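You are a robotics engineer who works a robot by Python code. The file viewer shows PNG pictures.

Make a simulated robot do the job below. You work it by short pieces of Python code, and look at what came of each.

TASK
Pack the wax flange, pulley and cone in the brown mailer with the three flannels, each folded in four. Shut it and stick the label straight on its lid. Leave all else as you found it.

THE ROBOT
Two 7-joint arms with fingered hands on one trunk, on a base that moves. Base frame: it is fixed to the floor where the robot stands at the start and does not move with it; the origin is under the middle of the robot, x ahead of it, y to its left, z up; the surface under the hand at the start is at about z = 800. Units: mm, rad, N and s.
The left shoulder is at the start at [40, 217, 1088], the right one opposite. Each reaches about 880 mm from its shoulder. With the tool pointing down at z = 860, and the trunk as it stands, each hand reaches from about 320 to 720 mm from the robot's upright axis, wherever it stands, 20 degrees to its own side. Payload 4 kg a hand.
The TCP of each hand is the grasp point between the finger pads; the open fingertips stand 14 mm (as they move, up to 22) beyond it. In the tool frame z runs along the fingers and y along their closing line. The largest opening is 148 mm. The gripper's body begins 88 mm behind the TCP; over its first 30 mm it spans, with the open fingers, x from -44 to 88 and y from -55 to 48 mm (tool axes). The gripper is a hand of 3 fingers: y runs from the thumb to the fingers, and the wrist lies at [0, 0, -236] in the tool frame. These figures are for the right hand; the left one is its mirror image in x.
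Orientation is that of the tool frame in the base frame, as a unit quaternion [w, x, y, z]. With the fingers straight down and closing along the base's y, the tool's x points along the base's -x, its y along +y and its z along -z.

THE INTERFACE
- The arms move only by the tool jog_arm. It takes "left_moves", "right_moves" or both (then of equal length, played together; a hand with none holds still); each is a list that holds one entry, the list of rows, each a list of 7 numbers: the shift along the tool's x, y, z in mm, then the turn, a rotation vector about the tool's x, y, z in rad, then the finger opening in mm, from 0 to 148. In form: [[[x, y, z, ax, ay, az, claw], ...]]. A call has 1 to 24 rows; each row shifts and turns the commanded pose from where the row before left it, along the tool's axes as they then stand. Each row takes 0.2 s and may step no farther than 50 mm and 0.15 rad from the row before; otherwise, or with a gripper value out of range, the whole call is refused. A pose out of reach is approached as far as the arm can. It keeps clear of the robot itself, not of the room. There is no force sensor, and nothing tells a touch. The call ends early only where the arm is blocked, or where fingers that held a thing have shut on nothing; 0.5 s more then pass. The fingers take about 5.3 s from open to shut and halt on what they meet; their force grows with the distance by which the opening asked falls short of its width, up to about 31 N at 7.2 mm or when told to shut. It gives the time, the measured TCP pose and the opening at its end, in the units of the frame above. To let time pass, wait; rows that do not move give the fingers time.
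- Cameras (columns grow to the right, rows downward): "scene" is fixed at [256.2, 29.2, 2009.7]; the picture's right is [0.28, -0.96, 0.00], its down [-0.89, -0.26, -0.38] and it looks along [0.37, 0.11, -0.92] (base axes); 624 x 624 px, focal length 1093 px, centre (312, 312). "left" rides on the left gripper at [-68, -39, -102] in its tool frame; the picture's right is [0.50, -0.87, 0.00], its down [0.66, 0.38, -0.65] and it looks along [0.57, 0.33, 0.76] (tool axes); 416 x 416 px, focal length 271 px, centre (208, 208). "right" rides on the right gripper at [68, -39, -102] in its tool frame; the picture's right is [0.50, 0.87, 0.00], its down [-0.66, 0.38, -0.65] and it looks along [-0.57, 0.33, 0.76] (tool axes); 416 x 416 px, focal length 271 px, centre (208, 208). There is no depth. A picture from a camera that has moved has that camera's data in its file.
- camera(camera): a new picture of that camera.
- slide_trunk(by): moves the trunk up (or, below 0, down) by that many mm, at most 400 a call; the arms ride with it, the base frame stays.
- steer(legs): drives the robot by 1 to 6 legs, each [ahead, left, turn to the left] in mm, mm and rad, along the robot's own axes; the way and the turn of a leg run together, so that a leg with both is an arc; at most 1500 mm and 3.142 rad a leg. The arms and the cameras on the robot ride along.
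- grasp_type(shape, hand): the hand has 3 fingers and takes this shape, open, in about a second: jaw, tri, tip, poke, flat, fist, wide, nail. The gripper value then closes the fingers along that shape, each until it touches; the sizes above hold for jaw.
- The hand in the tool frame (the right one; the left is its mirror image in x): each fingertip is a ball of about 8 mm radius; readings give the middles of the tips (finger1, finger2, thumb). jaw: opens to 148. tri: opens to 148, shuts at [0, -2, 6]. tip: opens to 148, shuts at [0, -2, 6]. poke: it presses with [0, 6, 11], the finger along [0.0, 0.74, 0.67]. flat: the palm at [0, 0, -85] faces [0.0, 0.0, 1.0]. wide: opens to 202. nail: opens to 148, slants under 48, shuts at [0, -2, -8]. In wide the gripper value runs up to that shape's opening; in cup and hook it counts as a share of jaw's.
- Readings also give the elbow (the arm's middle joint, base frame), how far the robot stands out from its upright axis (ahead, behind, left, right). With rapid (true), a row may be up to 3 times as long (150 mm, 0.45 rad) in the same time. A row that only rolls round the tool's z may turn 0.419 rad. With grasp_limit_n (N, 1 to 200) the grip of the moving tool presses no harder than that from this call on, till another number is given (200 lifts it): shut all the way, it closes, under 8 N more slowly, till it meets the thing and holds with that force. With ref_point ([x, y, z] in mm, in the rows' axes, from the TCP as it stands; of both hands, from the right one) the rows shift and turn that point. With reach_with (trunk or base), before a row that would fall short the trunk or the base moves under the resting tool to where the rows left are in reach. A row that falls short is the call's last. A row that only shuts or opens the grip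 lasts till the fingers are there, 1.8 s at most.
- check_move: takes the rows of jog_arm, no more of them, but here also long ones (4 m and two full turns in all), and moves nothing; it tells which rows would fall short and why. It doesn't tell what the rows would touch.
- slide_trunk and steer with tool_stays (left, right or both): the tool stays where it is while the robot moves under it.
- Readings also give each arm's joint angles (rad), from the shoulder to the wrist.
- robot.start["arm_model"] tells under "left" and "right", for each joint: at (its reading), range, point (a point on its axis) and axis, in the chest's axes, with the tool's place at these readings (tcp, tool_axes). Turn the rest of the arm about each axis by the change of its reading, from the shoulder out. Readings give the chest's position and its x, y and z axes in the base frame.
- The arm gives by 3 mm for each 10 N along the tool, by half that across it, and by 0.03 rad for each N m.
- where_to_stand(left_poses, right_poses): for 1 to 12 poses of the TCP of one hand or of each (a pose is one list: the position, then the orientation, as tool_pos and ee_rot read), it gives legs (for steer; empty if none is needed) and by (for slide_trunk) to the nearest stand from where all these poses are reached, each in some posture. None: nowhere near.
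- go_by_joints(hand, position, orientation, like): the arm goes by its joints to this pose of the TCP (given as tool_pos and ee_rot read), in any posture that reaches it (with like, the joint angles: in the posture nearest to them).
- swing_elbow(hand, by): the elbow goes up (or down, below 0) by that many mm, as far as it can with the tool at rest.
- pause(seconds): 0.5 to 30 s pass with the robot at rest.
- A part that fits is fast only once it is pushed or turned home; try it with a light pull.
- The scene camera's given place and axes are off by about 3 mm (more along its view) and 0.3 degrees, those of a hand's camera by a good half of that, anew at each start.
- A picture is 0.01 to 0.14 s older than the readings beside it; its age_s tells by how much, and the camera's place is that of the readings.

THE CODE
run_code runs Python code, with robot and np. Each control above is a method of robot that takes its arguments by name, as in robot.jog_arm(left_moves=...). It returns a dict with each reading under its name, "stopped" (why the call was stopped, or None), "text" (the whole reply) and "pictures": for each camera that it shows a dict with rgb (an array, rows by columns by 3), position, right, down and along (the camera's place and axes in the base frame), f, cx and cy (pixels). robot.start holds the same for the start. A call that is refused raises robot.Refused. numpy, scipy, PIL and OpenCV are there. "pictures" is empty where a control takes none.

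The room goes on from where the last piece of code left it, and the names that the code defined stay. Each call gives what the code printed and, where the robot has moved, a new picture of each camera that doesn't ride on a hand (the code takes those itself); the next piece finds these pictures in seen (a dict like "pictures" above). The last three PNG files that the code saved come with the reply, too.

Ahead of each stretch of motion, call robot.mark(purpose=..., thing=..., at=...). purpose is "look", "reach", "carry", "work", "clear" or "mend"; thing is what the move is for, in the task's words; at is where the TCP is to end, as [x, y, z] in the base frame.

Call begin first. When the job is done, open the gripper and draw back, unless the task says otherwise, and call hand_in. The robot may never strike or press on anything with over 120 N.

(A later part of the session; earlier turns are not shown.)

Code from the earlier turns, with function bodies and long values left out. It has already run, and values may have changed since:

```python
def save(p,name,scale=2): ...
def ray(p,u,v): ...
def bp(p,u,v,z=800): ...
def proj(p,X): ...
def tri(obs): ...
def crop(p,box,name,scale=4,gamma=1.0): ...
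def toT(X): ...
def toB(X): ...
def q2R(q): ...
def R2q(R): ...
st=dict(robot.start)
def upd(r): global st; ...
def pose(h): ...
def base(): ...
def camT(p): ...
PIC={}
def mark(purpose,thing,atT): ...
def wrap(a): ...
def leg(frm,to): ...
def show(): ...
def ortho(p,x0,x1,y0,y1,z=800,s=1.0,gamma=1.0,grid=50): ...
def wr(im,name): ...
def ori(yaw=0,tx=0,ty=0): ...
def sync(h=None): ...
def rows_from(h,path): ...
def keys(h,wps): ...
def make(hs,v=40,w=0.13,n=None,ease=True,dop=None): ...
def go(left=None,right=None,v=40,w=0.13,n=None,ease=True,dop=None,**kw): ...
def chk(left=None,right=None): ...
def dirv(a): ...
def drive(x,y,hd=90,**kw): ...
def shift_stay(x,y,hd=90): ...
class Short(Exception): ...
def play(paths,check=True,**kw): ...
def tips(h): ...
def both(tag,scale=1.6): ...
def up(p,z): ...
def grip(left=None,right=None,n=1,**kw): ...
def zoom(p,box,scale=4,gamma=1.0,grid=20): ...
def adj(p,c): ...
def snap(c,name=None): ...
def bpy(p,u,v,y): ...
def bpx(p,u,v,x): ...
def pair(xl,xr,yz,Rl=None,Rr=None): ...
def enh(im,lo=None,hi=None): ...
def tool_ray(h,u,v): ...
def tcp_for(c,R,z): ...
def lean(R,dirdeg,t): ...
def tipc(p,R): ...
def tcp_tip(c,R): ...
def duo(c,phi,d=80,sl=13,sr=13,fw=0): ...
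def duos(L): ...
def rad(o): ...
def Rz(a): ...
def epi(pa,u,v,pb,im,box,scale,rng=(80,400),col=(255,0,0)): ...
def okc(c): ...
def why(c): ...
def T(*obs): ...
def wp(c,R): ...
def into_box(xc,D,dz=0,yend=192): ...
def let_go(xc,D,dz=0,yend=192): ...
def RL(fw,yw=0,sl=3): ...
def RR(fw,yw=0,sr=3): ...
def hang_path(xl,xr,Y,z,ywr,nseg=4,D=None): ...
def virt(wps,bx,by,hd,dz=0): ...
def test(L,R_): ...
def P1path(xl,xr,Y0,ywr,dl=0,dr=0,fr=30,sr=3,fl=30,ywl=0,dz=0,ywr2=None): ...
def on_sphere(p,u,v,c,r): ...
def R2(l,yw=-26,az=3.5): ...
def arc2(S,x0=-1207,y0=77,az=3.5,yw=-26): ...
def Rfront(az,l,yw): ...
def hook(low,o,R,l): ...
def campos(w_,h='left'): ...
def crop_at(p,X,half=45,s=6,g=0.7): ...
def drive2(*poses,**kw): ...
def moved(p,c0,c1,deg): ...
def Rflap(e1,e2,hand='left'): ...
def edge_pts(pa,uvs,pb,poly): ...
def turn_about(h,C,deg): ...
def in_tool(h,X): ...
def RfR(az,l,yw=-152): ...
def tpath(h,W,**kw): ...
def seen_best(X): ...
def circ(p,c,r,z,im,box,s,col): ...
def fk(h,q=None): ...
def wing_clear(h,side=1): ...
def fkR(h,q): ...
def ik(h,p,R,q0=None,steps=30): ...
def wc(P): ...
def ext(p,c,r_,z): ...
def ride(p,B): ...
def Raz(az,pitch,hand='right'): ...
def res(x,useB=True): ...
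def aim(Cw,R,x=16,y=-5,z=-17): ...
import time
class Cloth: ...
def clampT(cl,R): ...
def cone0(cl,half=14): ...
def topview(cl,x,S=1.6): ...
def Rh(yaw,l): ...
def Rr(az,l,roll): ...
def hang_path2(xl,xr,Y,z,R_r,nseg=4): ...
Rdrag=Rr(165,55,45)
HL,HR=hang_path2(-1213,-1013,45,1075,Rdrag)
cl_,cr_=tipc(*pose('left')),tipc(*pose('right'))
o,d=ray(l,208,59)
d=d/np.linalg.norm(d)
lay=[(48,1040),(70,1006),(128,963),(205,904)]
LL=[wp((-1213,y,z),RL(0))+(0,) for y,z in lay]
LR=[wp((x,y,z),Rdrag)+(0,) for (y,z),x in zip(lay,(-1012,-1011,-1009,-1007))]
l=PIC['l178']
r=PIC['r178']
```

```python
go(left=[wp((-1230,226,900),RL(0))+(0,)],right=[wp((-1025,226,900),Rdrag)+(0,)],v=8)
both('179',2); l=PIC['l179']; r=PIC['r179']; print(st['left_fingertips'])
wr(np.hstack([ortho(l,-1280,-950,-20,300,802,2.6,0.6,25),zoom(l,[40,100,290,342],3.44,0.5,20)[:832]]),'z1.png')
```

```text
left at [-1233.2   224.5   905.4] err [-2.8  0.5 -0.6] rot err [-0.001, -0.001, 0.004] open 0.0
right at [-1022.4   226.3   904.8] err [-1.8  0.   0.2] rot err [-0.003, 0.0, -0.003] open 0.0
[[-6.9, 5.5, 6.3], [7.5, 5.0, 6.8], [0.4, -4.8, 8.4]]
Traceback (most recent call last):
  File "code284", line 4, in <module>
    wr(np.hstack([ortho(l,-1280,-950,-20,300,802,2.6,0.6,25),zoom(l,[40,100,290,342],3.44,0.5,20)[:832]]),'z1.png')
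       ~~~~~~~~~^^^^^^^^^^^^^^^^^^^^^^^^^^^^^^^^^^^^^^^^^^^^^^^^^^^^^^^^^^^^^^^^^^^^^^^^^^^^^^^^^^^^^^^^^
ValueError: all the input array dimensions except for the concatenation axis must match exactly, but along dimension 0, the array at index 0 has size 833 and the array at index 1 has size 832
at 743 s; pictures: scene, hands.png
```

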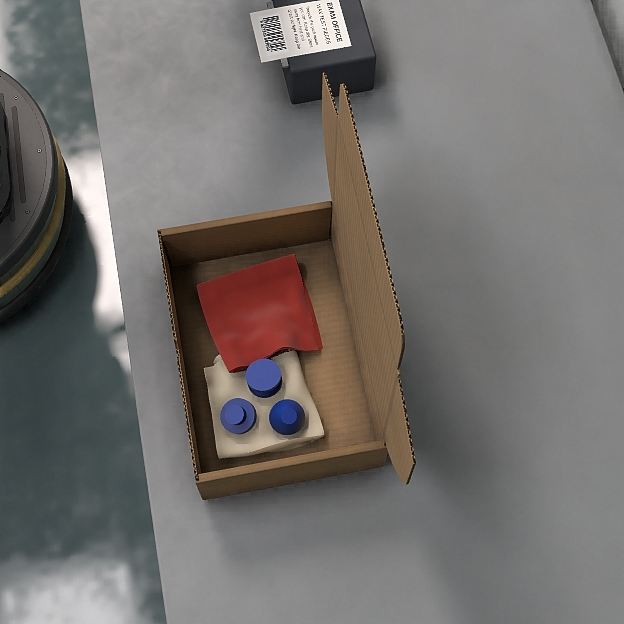

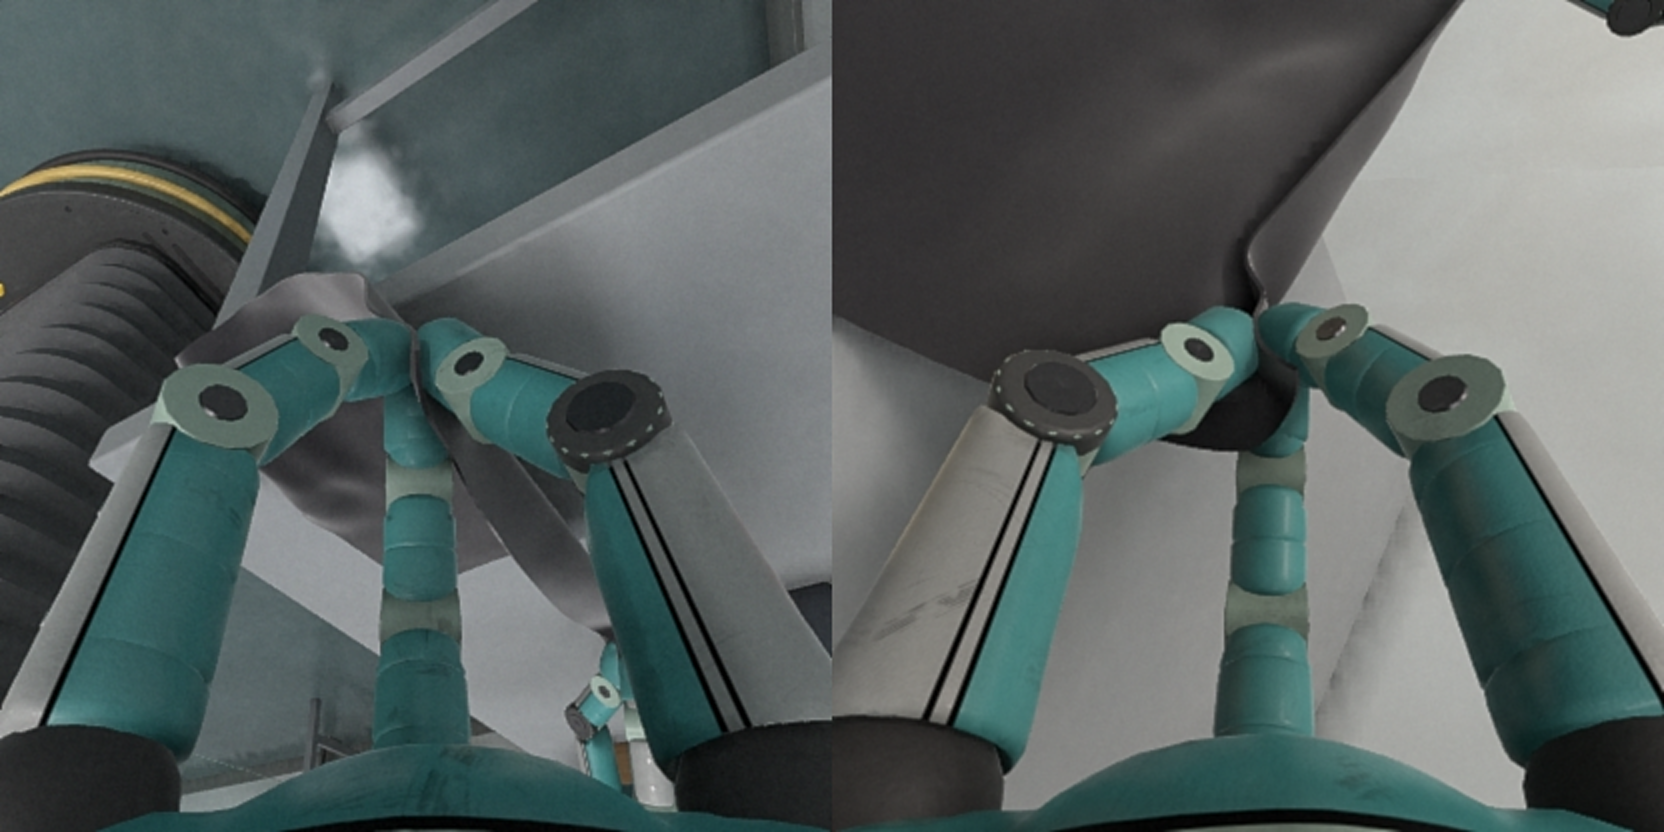

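```python
def hs(*ims):
    H=max(i.shape[0] for i in ims); return np.hstack([np.pad(i,((0,H-i.shape[0]),(0,0),(0,0))) for i in ims])
wr(hs(ortho(l,-1280,-950,-20,300,802,2.6,0.6,25),zoom(l,[40,100,290,342],3.44,0.5,20)),'z1.png')
```

```text
at 743 s; pictures: z1.png
```

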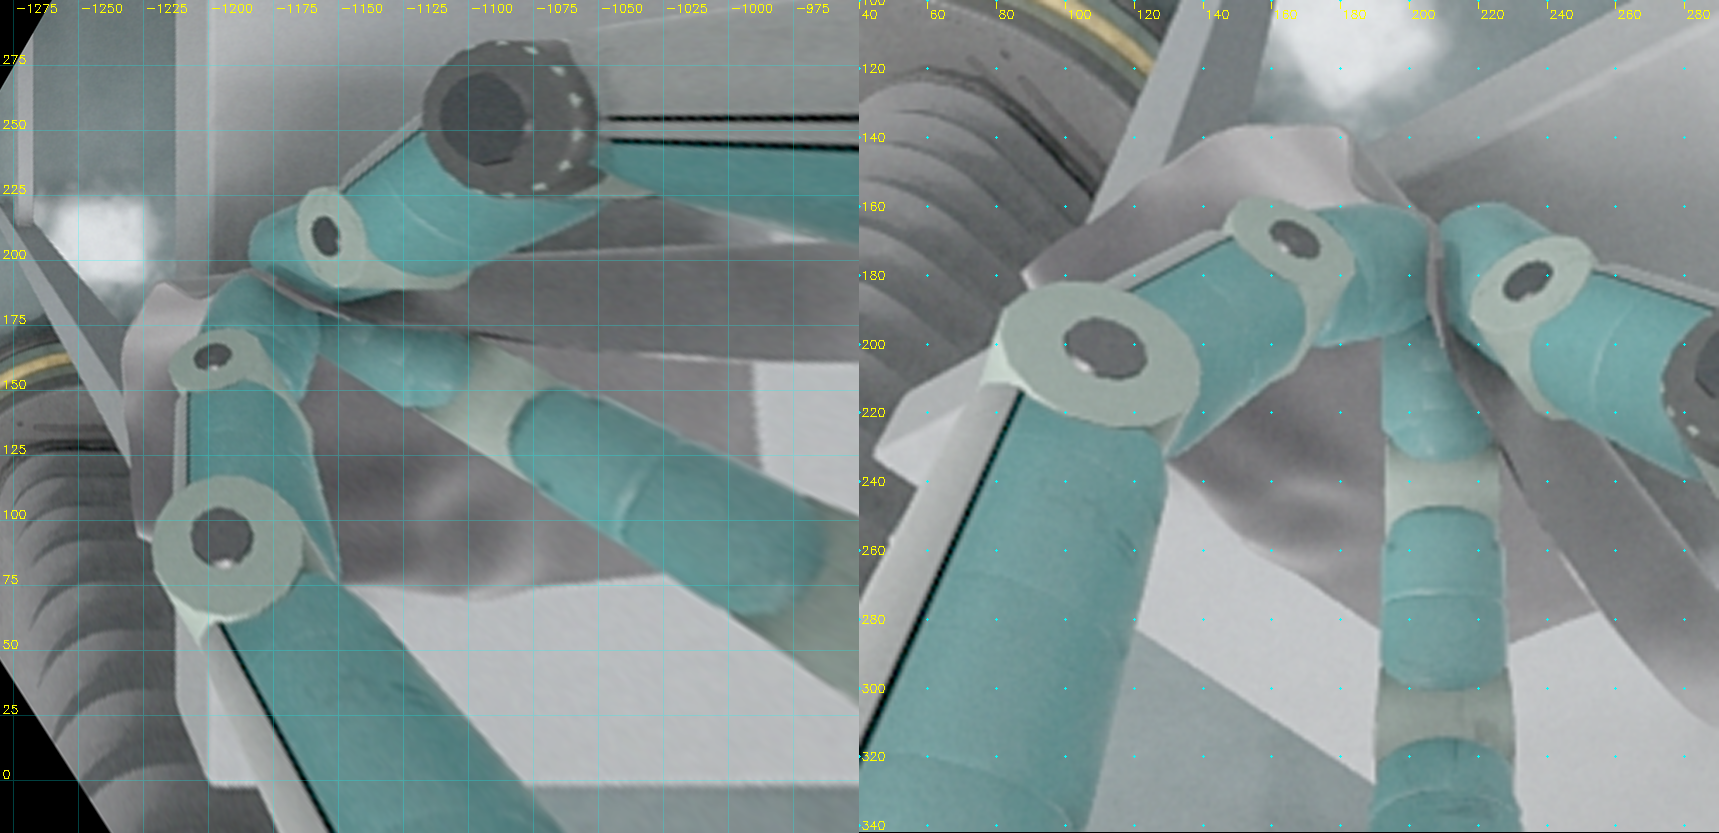

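```python
mark('work','grey flannel',(-1214,92,822))
fold=[(80,900,6,48,34),(38,886,13,40,20),(10,855,19,33,7),(0,829,22,29,0),(0,817,22,28,0)]
xs=[-8,-4,-1,0,0]
FL=[wp((-1214+dx,92+y,z),RL(fw))+(0,) for (y,z,fw,l_,ro),dx in zip(fold,xs)]
FR=[wp((-1008+dx,100+y,z+dz_),Rr(168,l_,ro))+(0,) for (y,z,fw,l_,ro),dx,dz_ in zip(fold,xs,(0,0,1,3,4))]
go(left=FL,right=FR,v=13,w=0.09)
both('180',2); l=PIC['l180']; r=PIC['r180']; print(st['left_fingertips'])
wr(hs(ortho(l,-1280,-950,-20,300,803,2.6,0.6,25),ortho(r,-1280,-950,-20,300,803,2.6,0.6,25)),'z1.png')
```

```text
left at [-1217.7    87.3   822.1] err [-3.4 -0.6  0.3] rot err [-0.001, -0.001, 0.0] open 0.0
right at [-1008.7    99.7   828.1] err [-1.7 -0.1  0.9] rot err [-0.004, 0.003, -0.001] open 0.0
[[-6.9, 5.5, 6.3], [8.1, 5.9, 6.9], [0.4, -4.8, 8.4]]
at 747 s; pictures: scene, hands.png, z1.png
```

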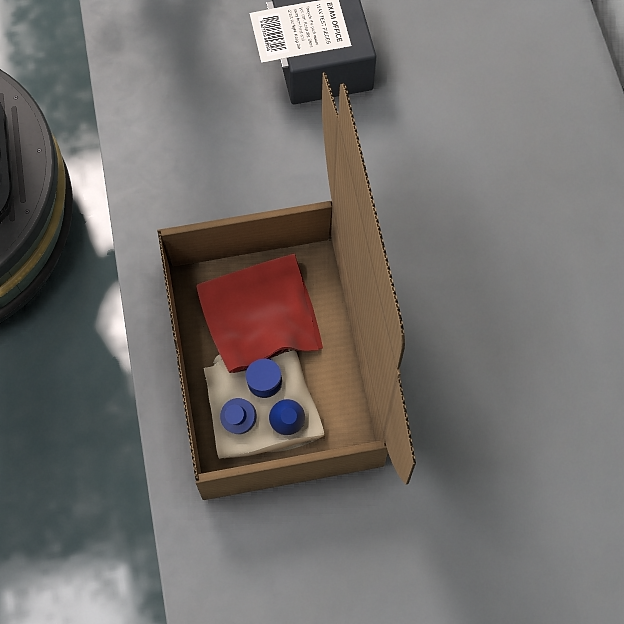

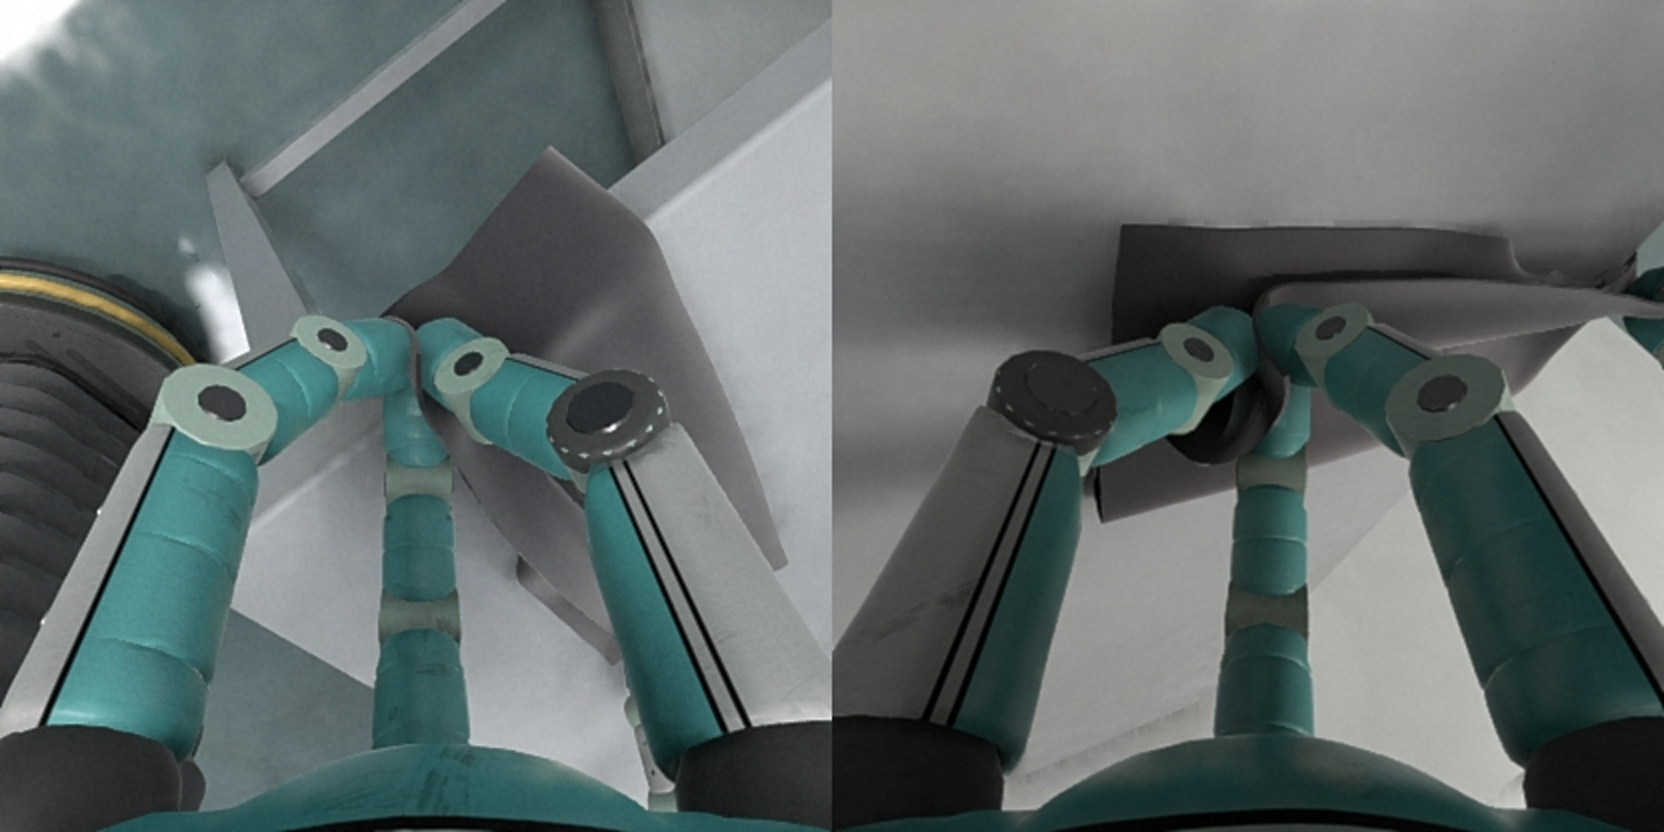

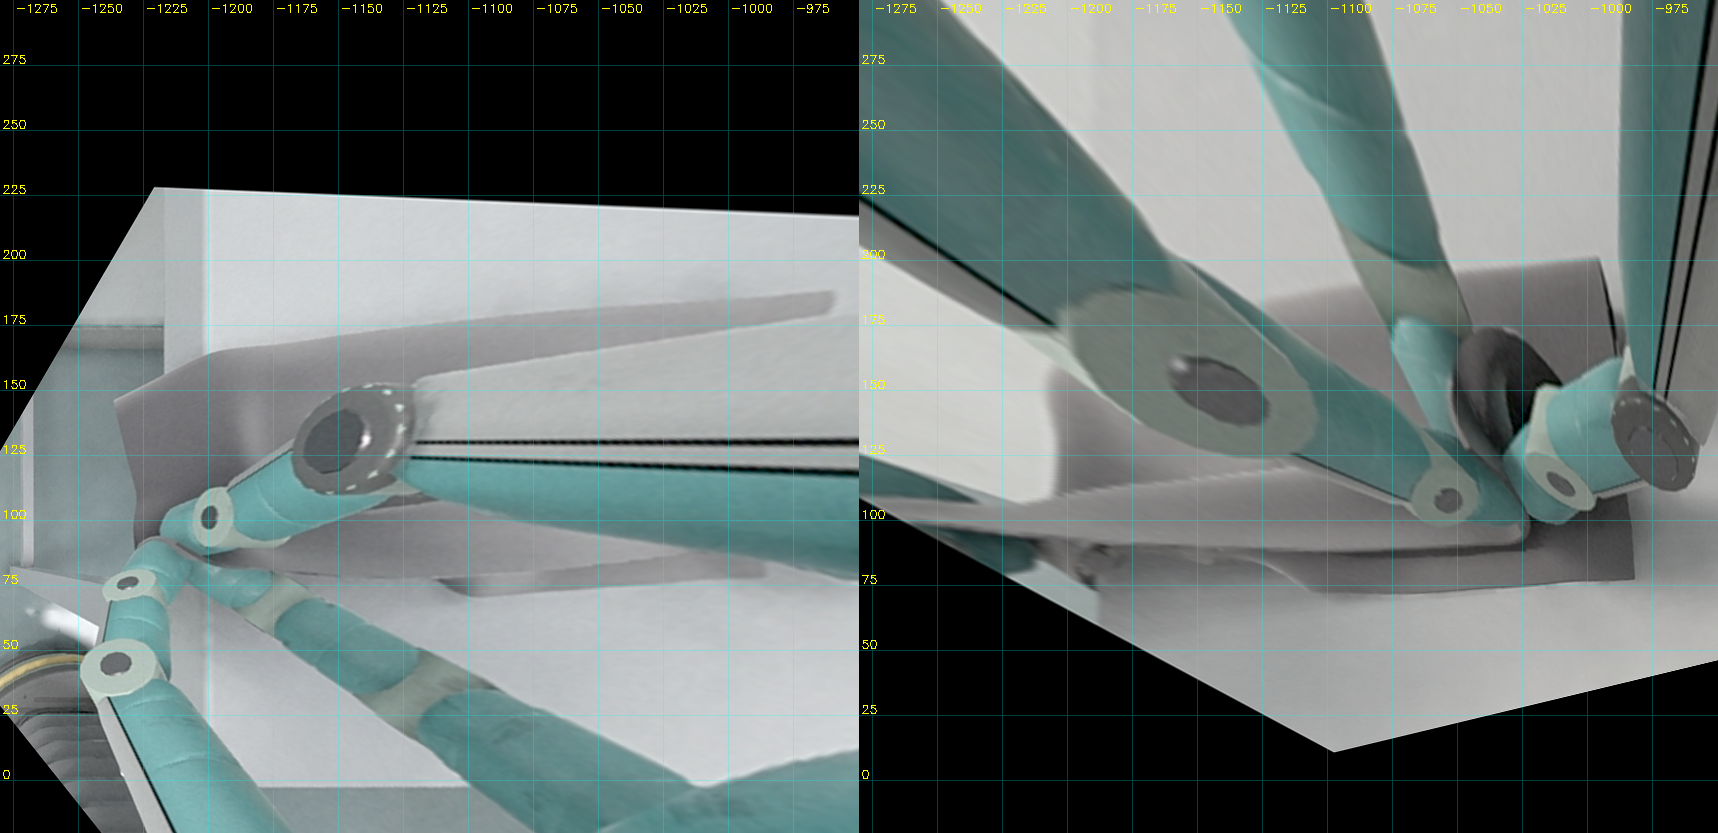

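```python
wr(hs(zoom(r,[280,90,416,220],7,0.45,10),zoom(l,[170,60,400,340],3.3,0.6,20)),'z1.png')
print(T((l,275,73),(r,378,160)))
```

```text
[-1238.   133.   797.] err 29.3 from left 56
[-1238.44   133.15   796.67]
at 747 s; pictures: z1.png
```

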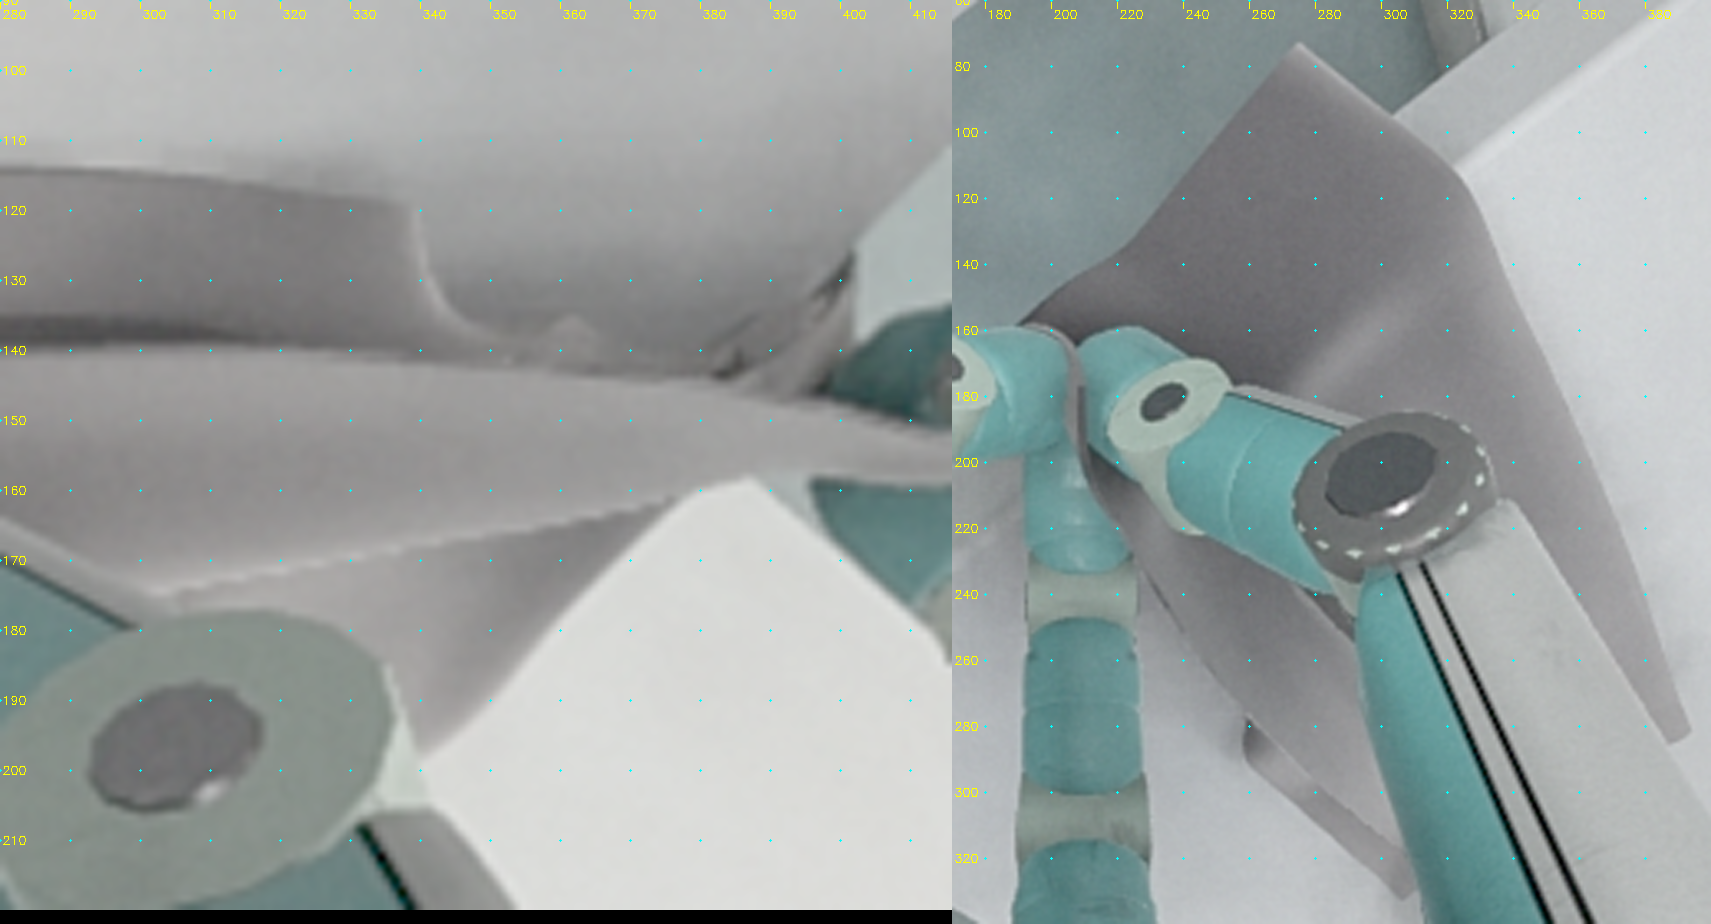

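```python
mark('mend','grey flannel',(-1214,87,822))
out=[(8,850,19,33,7,0),(45,880,12,42,22,2),(105,884,3,50,38,5),(152,858,-4,50,42,7)]
FL=[wp((-1214+dx,92+y,z),RL(fw))+(0,) for y,z,fw,l_,ro,dx in out]
FR=[wp((-1008+dx+ddx,100+y-dy,z-2),Rr(166,l_,ro))+(0,) for (y,z,fw,l_,ro,dx),dy,ddx in zip(out,(0,4,8,12),(0,2,3,3))]
print(test(FL,FR))
go(left=FL,right=FR,v=15,w=0.1)
both('181',2); l=PIC['l181']; r=PIC['r181']; print(st['left_fingertips'])
wr(hs(ortho(l,-1280,-950,-20,300,803,2.6,0.6,25),zoom(l,[0,100,290,342],3,0.5,20)),'z1.png')
```

```text
(False, [('left ', 'row 4 (row 4: the arm is stretched; short by 16.0 mm and 0.035 rad; th')])
left hand would fall short: row 13, 14 (row 13: the arm is stretched; short by 5.0 mm and 0.017 rad; the last pose is in reach with the trunk moved by -100.0 mm; with reach_with the robot looks for a place from which the rows are in reach)
left fingertips at the last pose, as now bent (base frame): [[1447.0, 519.0, 858.0], [1434.0, 512.0, 858.0], [1446.0, 506.0, 856.0]]
right fingertips at the last pose, as now bent (base frame): [[1262.0, 416.0, 862.0], [1261.0, 407.0, 861.0], [1253.0, 417.0, 854.0]]
Traceback (most recent call last):
  File "code288", line 7, in <module>
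    go(left=FL,right=FR,v=15,w=0.1)
    ~~^^^^^^^^^^^^^^^^^^^^^^^^^^^^^
  File "code7", line 60, in go
    return play(make(hs,v,w,n,ease,dop),**kw)
  File "code11", line 8, in play
    if 'every row is in reach' not in c: print(c['text']); raise Short('not moved')
                                                           ^^^^^^^^^^^^^^^^^^^^^^^^
Short: not moved
at 747 s; pictures: scene
```

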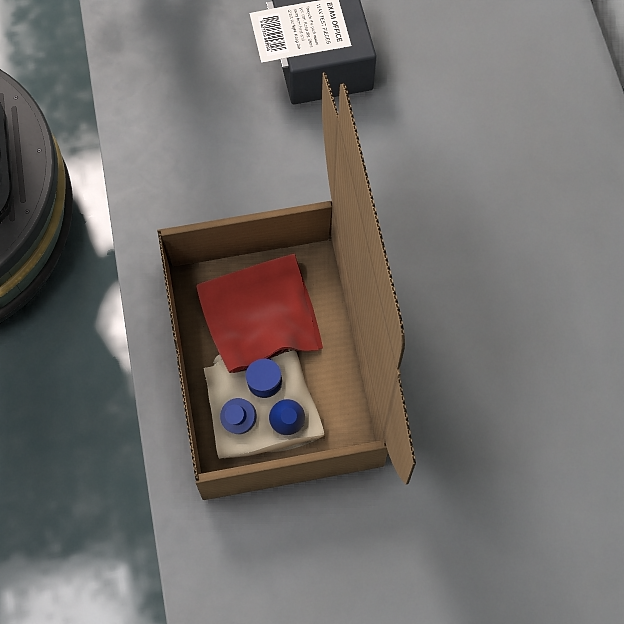

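```python
out=[(8,850,19,33,7,0),(45,880,14,42,22,2),(105,884,9,50,38,5),(152,858,5,50,42,7)]
FL=[wp((-1214+dx,92+y,z),RL(fw))+(0,) for y,z,fw,l_,ro,dx in out]
print(test(FL,FR))
go(left=FL,right=FR,v=15,w=0.1)
both('181',2); l=PIC['l181']; r=PIC['r181']; print(st['left_fingertips'])
wr(hs(ortho(l,-1280,-950,-20,300,803,2.6,0.6,25),zoom(l,[0,100,290,342],3,0.5,20)),'z1.png')
```

```text
(True, [])
left at [-1210.1   242.4   863.2] err [-2.8  1.  -0.6] rot err [0.002, 0.002, -0.001] open 0.0
right at [-995.4  243.9  860.3] err [-1.3  3.5 -0.7] rot err [-0.002, 0.001, 0.004] open 0.0
[[-6.9, 5.5, 6.3], [8.1, 4.5, 7.7], [0.4, -4.8, 8.4]]
at 750 s; pictures: scene, hands.png, z1.png
```

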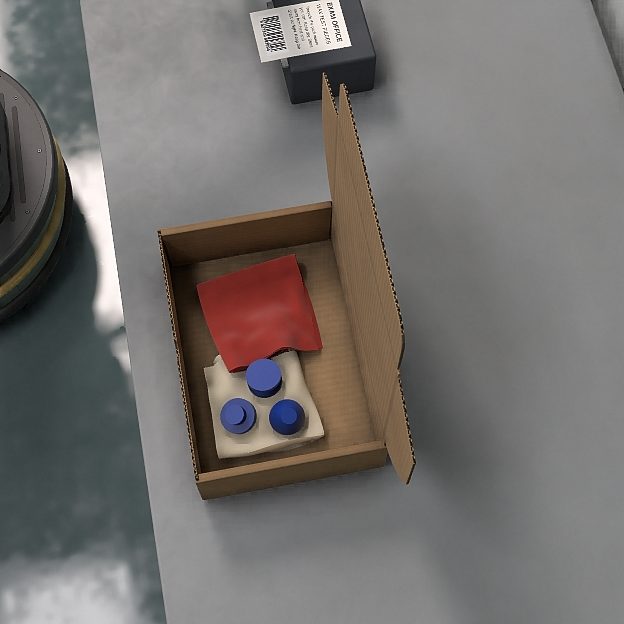

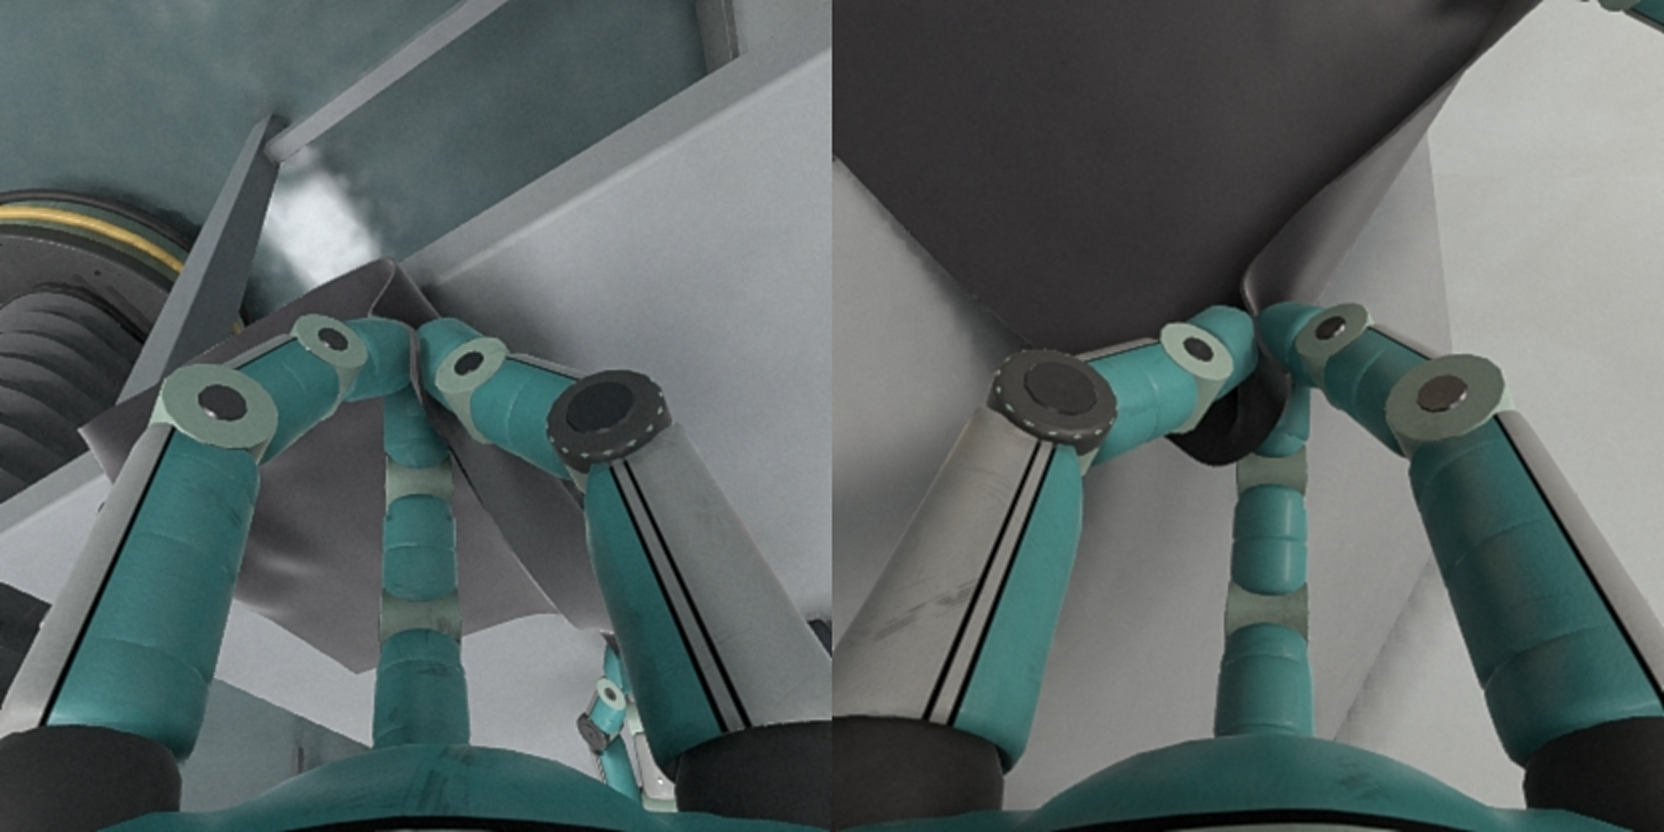

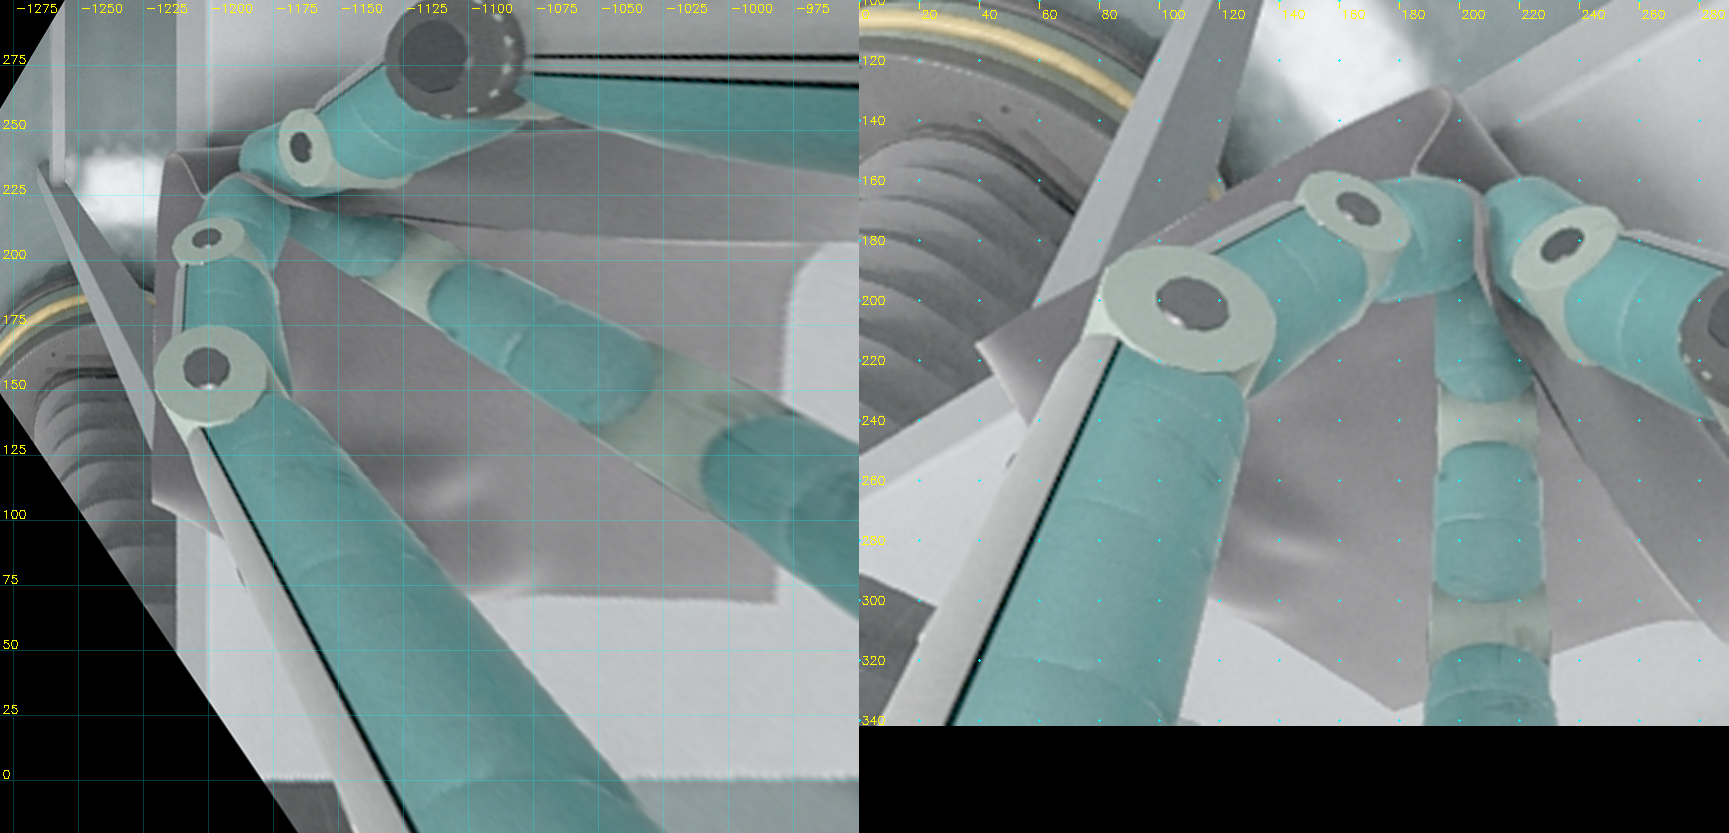

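```python
mark('work','grey flannel',(-1210,86,822))
back=[(200,866,9,48,32),(150,864,15,40,18),(110,848,20,33,6),(91,829,22,29,0),(86,817,22,28,0)]
FL=[wp((x,y,z),RL(fw))+(0,) for (y,z,fw,l_,ro),x in zip(back,(-1208,-1209,-1210,-1210,-1210))]
FR=[wp((x,y+4,z+dz_),Rr(167,l_,ro))+(0,) for (y,z,fw,l_,ro),x,dz_ in zip(back,(-1000,-1001,-1002,-1002,-1002),(-2,-2,0,2,4))]
go(left=FL,right=FR,v=11,w=0.09)
both('182',2); l=PIC['l182']; r=PIC['r182']; print(st['left_fingertips'])
wr(hs(ortho(l,-1280,-950,-20,300,805,2.6,0.6,25),ortho(r,-1280,-950,-20,300,805,2.6,0.6,25)),'z1.png')
```

```text
left at [-1213.2    80.7   821.8] err [-2.9 -1.2 -0. ] rot err [-0.001, -0.002, 0.004] open 0.0
right at [-1002.     90.2   827.9] err [-1.   0.5  0.7] rot err [0.004, -0.003, -0.002] open 0.0
[[-6.9, 5.5, 6.3], [8.3, 6.1, 7.7], [0.4, -4.8, 8.4]]
at 754 s; pictures: scene, hands.png, z1.png
```

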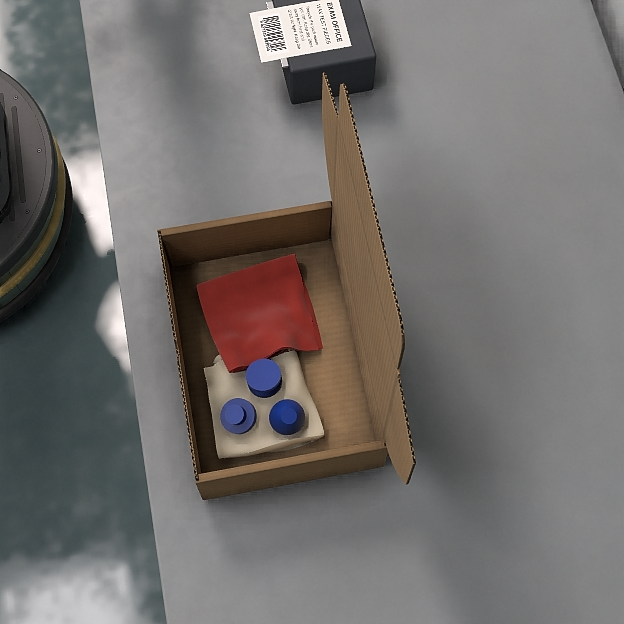

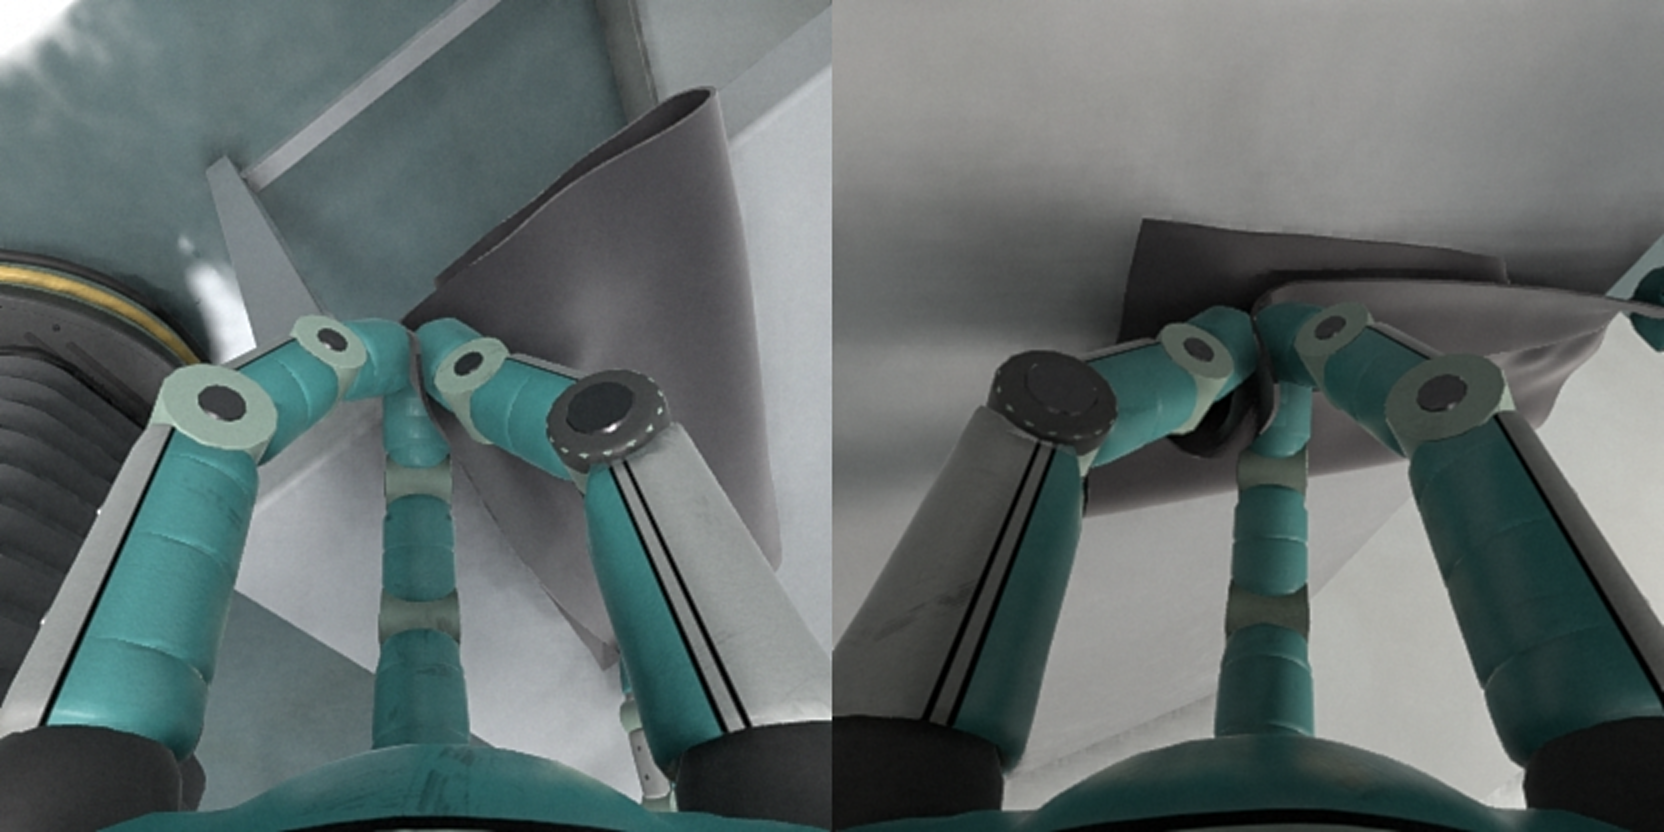

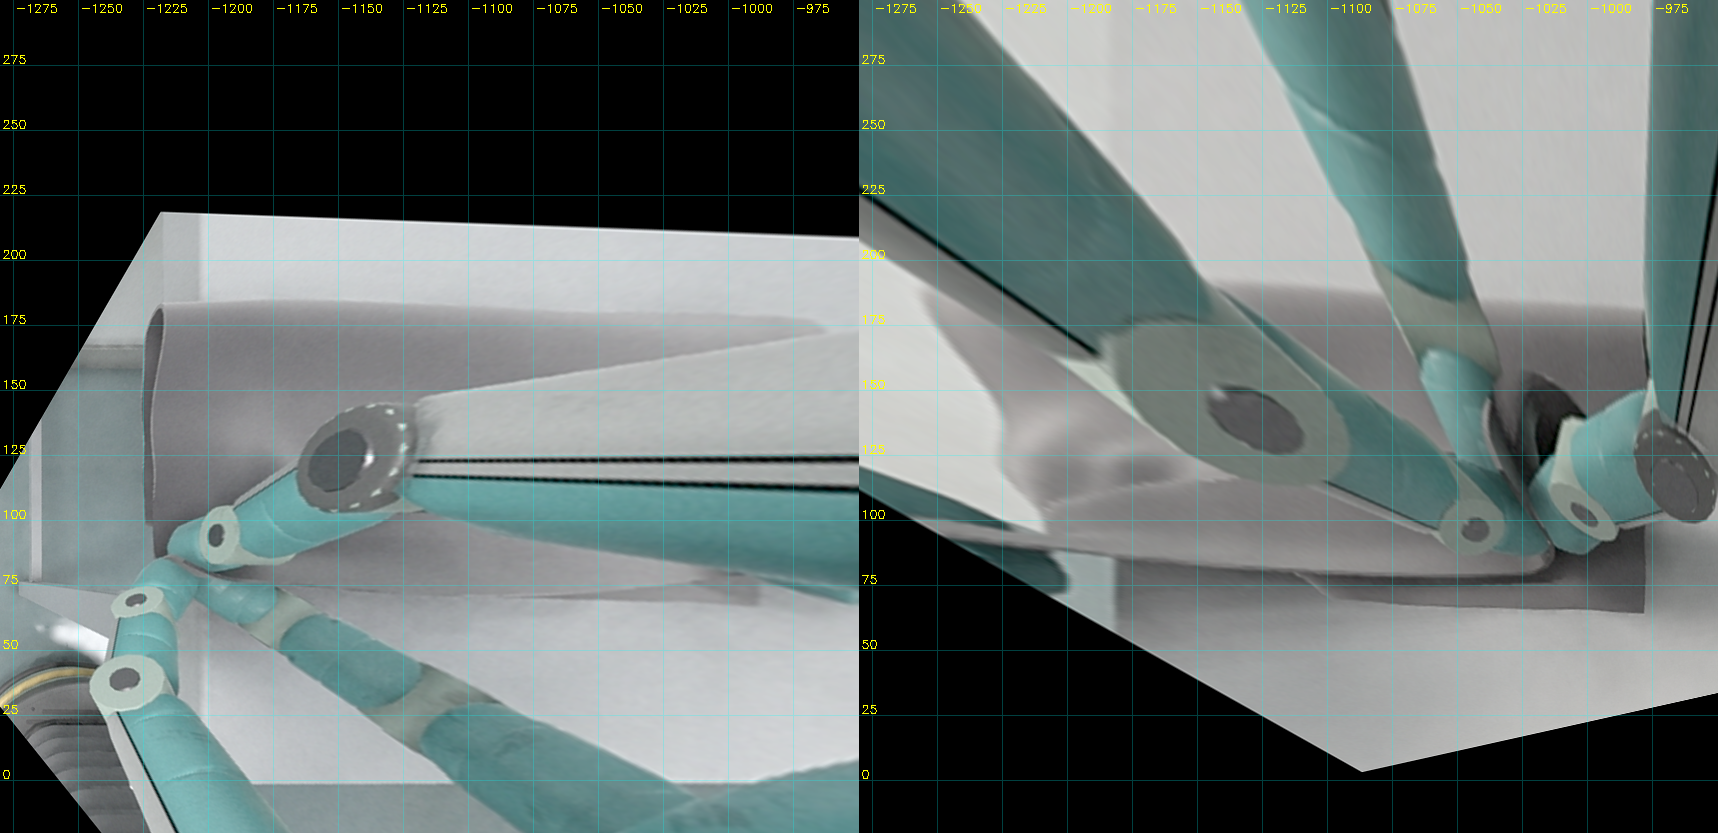

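```python
go(left=[wp((-1212,94,816),RL(22))+(0,)],right=[wp((-1003,89,820),Rr(167,28,0))+(0,)],v=8)
mark('clear','grey flannel',(-1250,70,835))
grip(left=24,right=24)
go(left=[wp((-1224,80,821),RL(22))+(26,),wp((-1250,68,826),RL(18))+(34,)],right=[wp((-984,78,822),Rr(167,28,0))+(26,),wp((-945,60,845),Rr(167,28,0))+(26,)],v=12)
both('183',2); l=PIC['l183']; r=PIC['r183']
wr(hs(ortho(l,-1280,-950,-20,300,805,2.6,0.6,25),ortho(r,-1280,-950,-20,300,805,2.6,0.6,25)),'z1.png')
```

```text
left at [-1214.9    89.    820.6] err [-2.6 -0.9 -0.2] rot err [0.0, -0.005, 0.004] open 0.0
right at [-1002.8    89.9   827.2] err [-0.8  1.1  1. ] rot err [0.004, -0.003, -0.002] open 0.0
left at [-1214.5    88.6   820.9] err [-2.2 -1.3  0.1] rot err [-0.001, -0.002, 0.004] open 24.6
right at [-1002.4    89.7   827.3] err [-0.4  0.9  1.1] rot err [0.005, -0.004, -0.001] open 25.6
left at [-1252.5    63.2   831.2] err [-2.2 -1.   0.1] rot err [0.0, 0.002, 0.006] open 33.8
right at [-944.7   60.5  852.5] err [-0.7  0.7  1.3] rot err [0.001, -0.001, -0.002] open 27.2
at 760 s; pictures: scene, hands.png, z1.png
```

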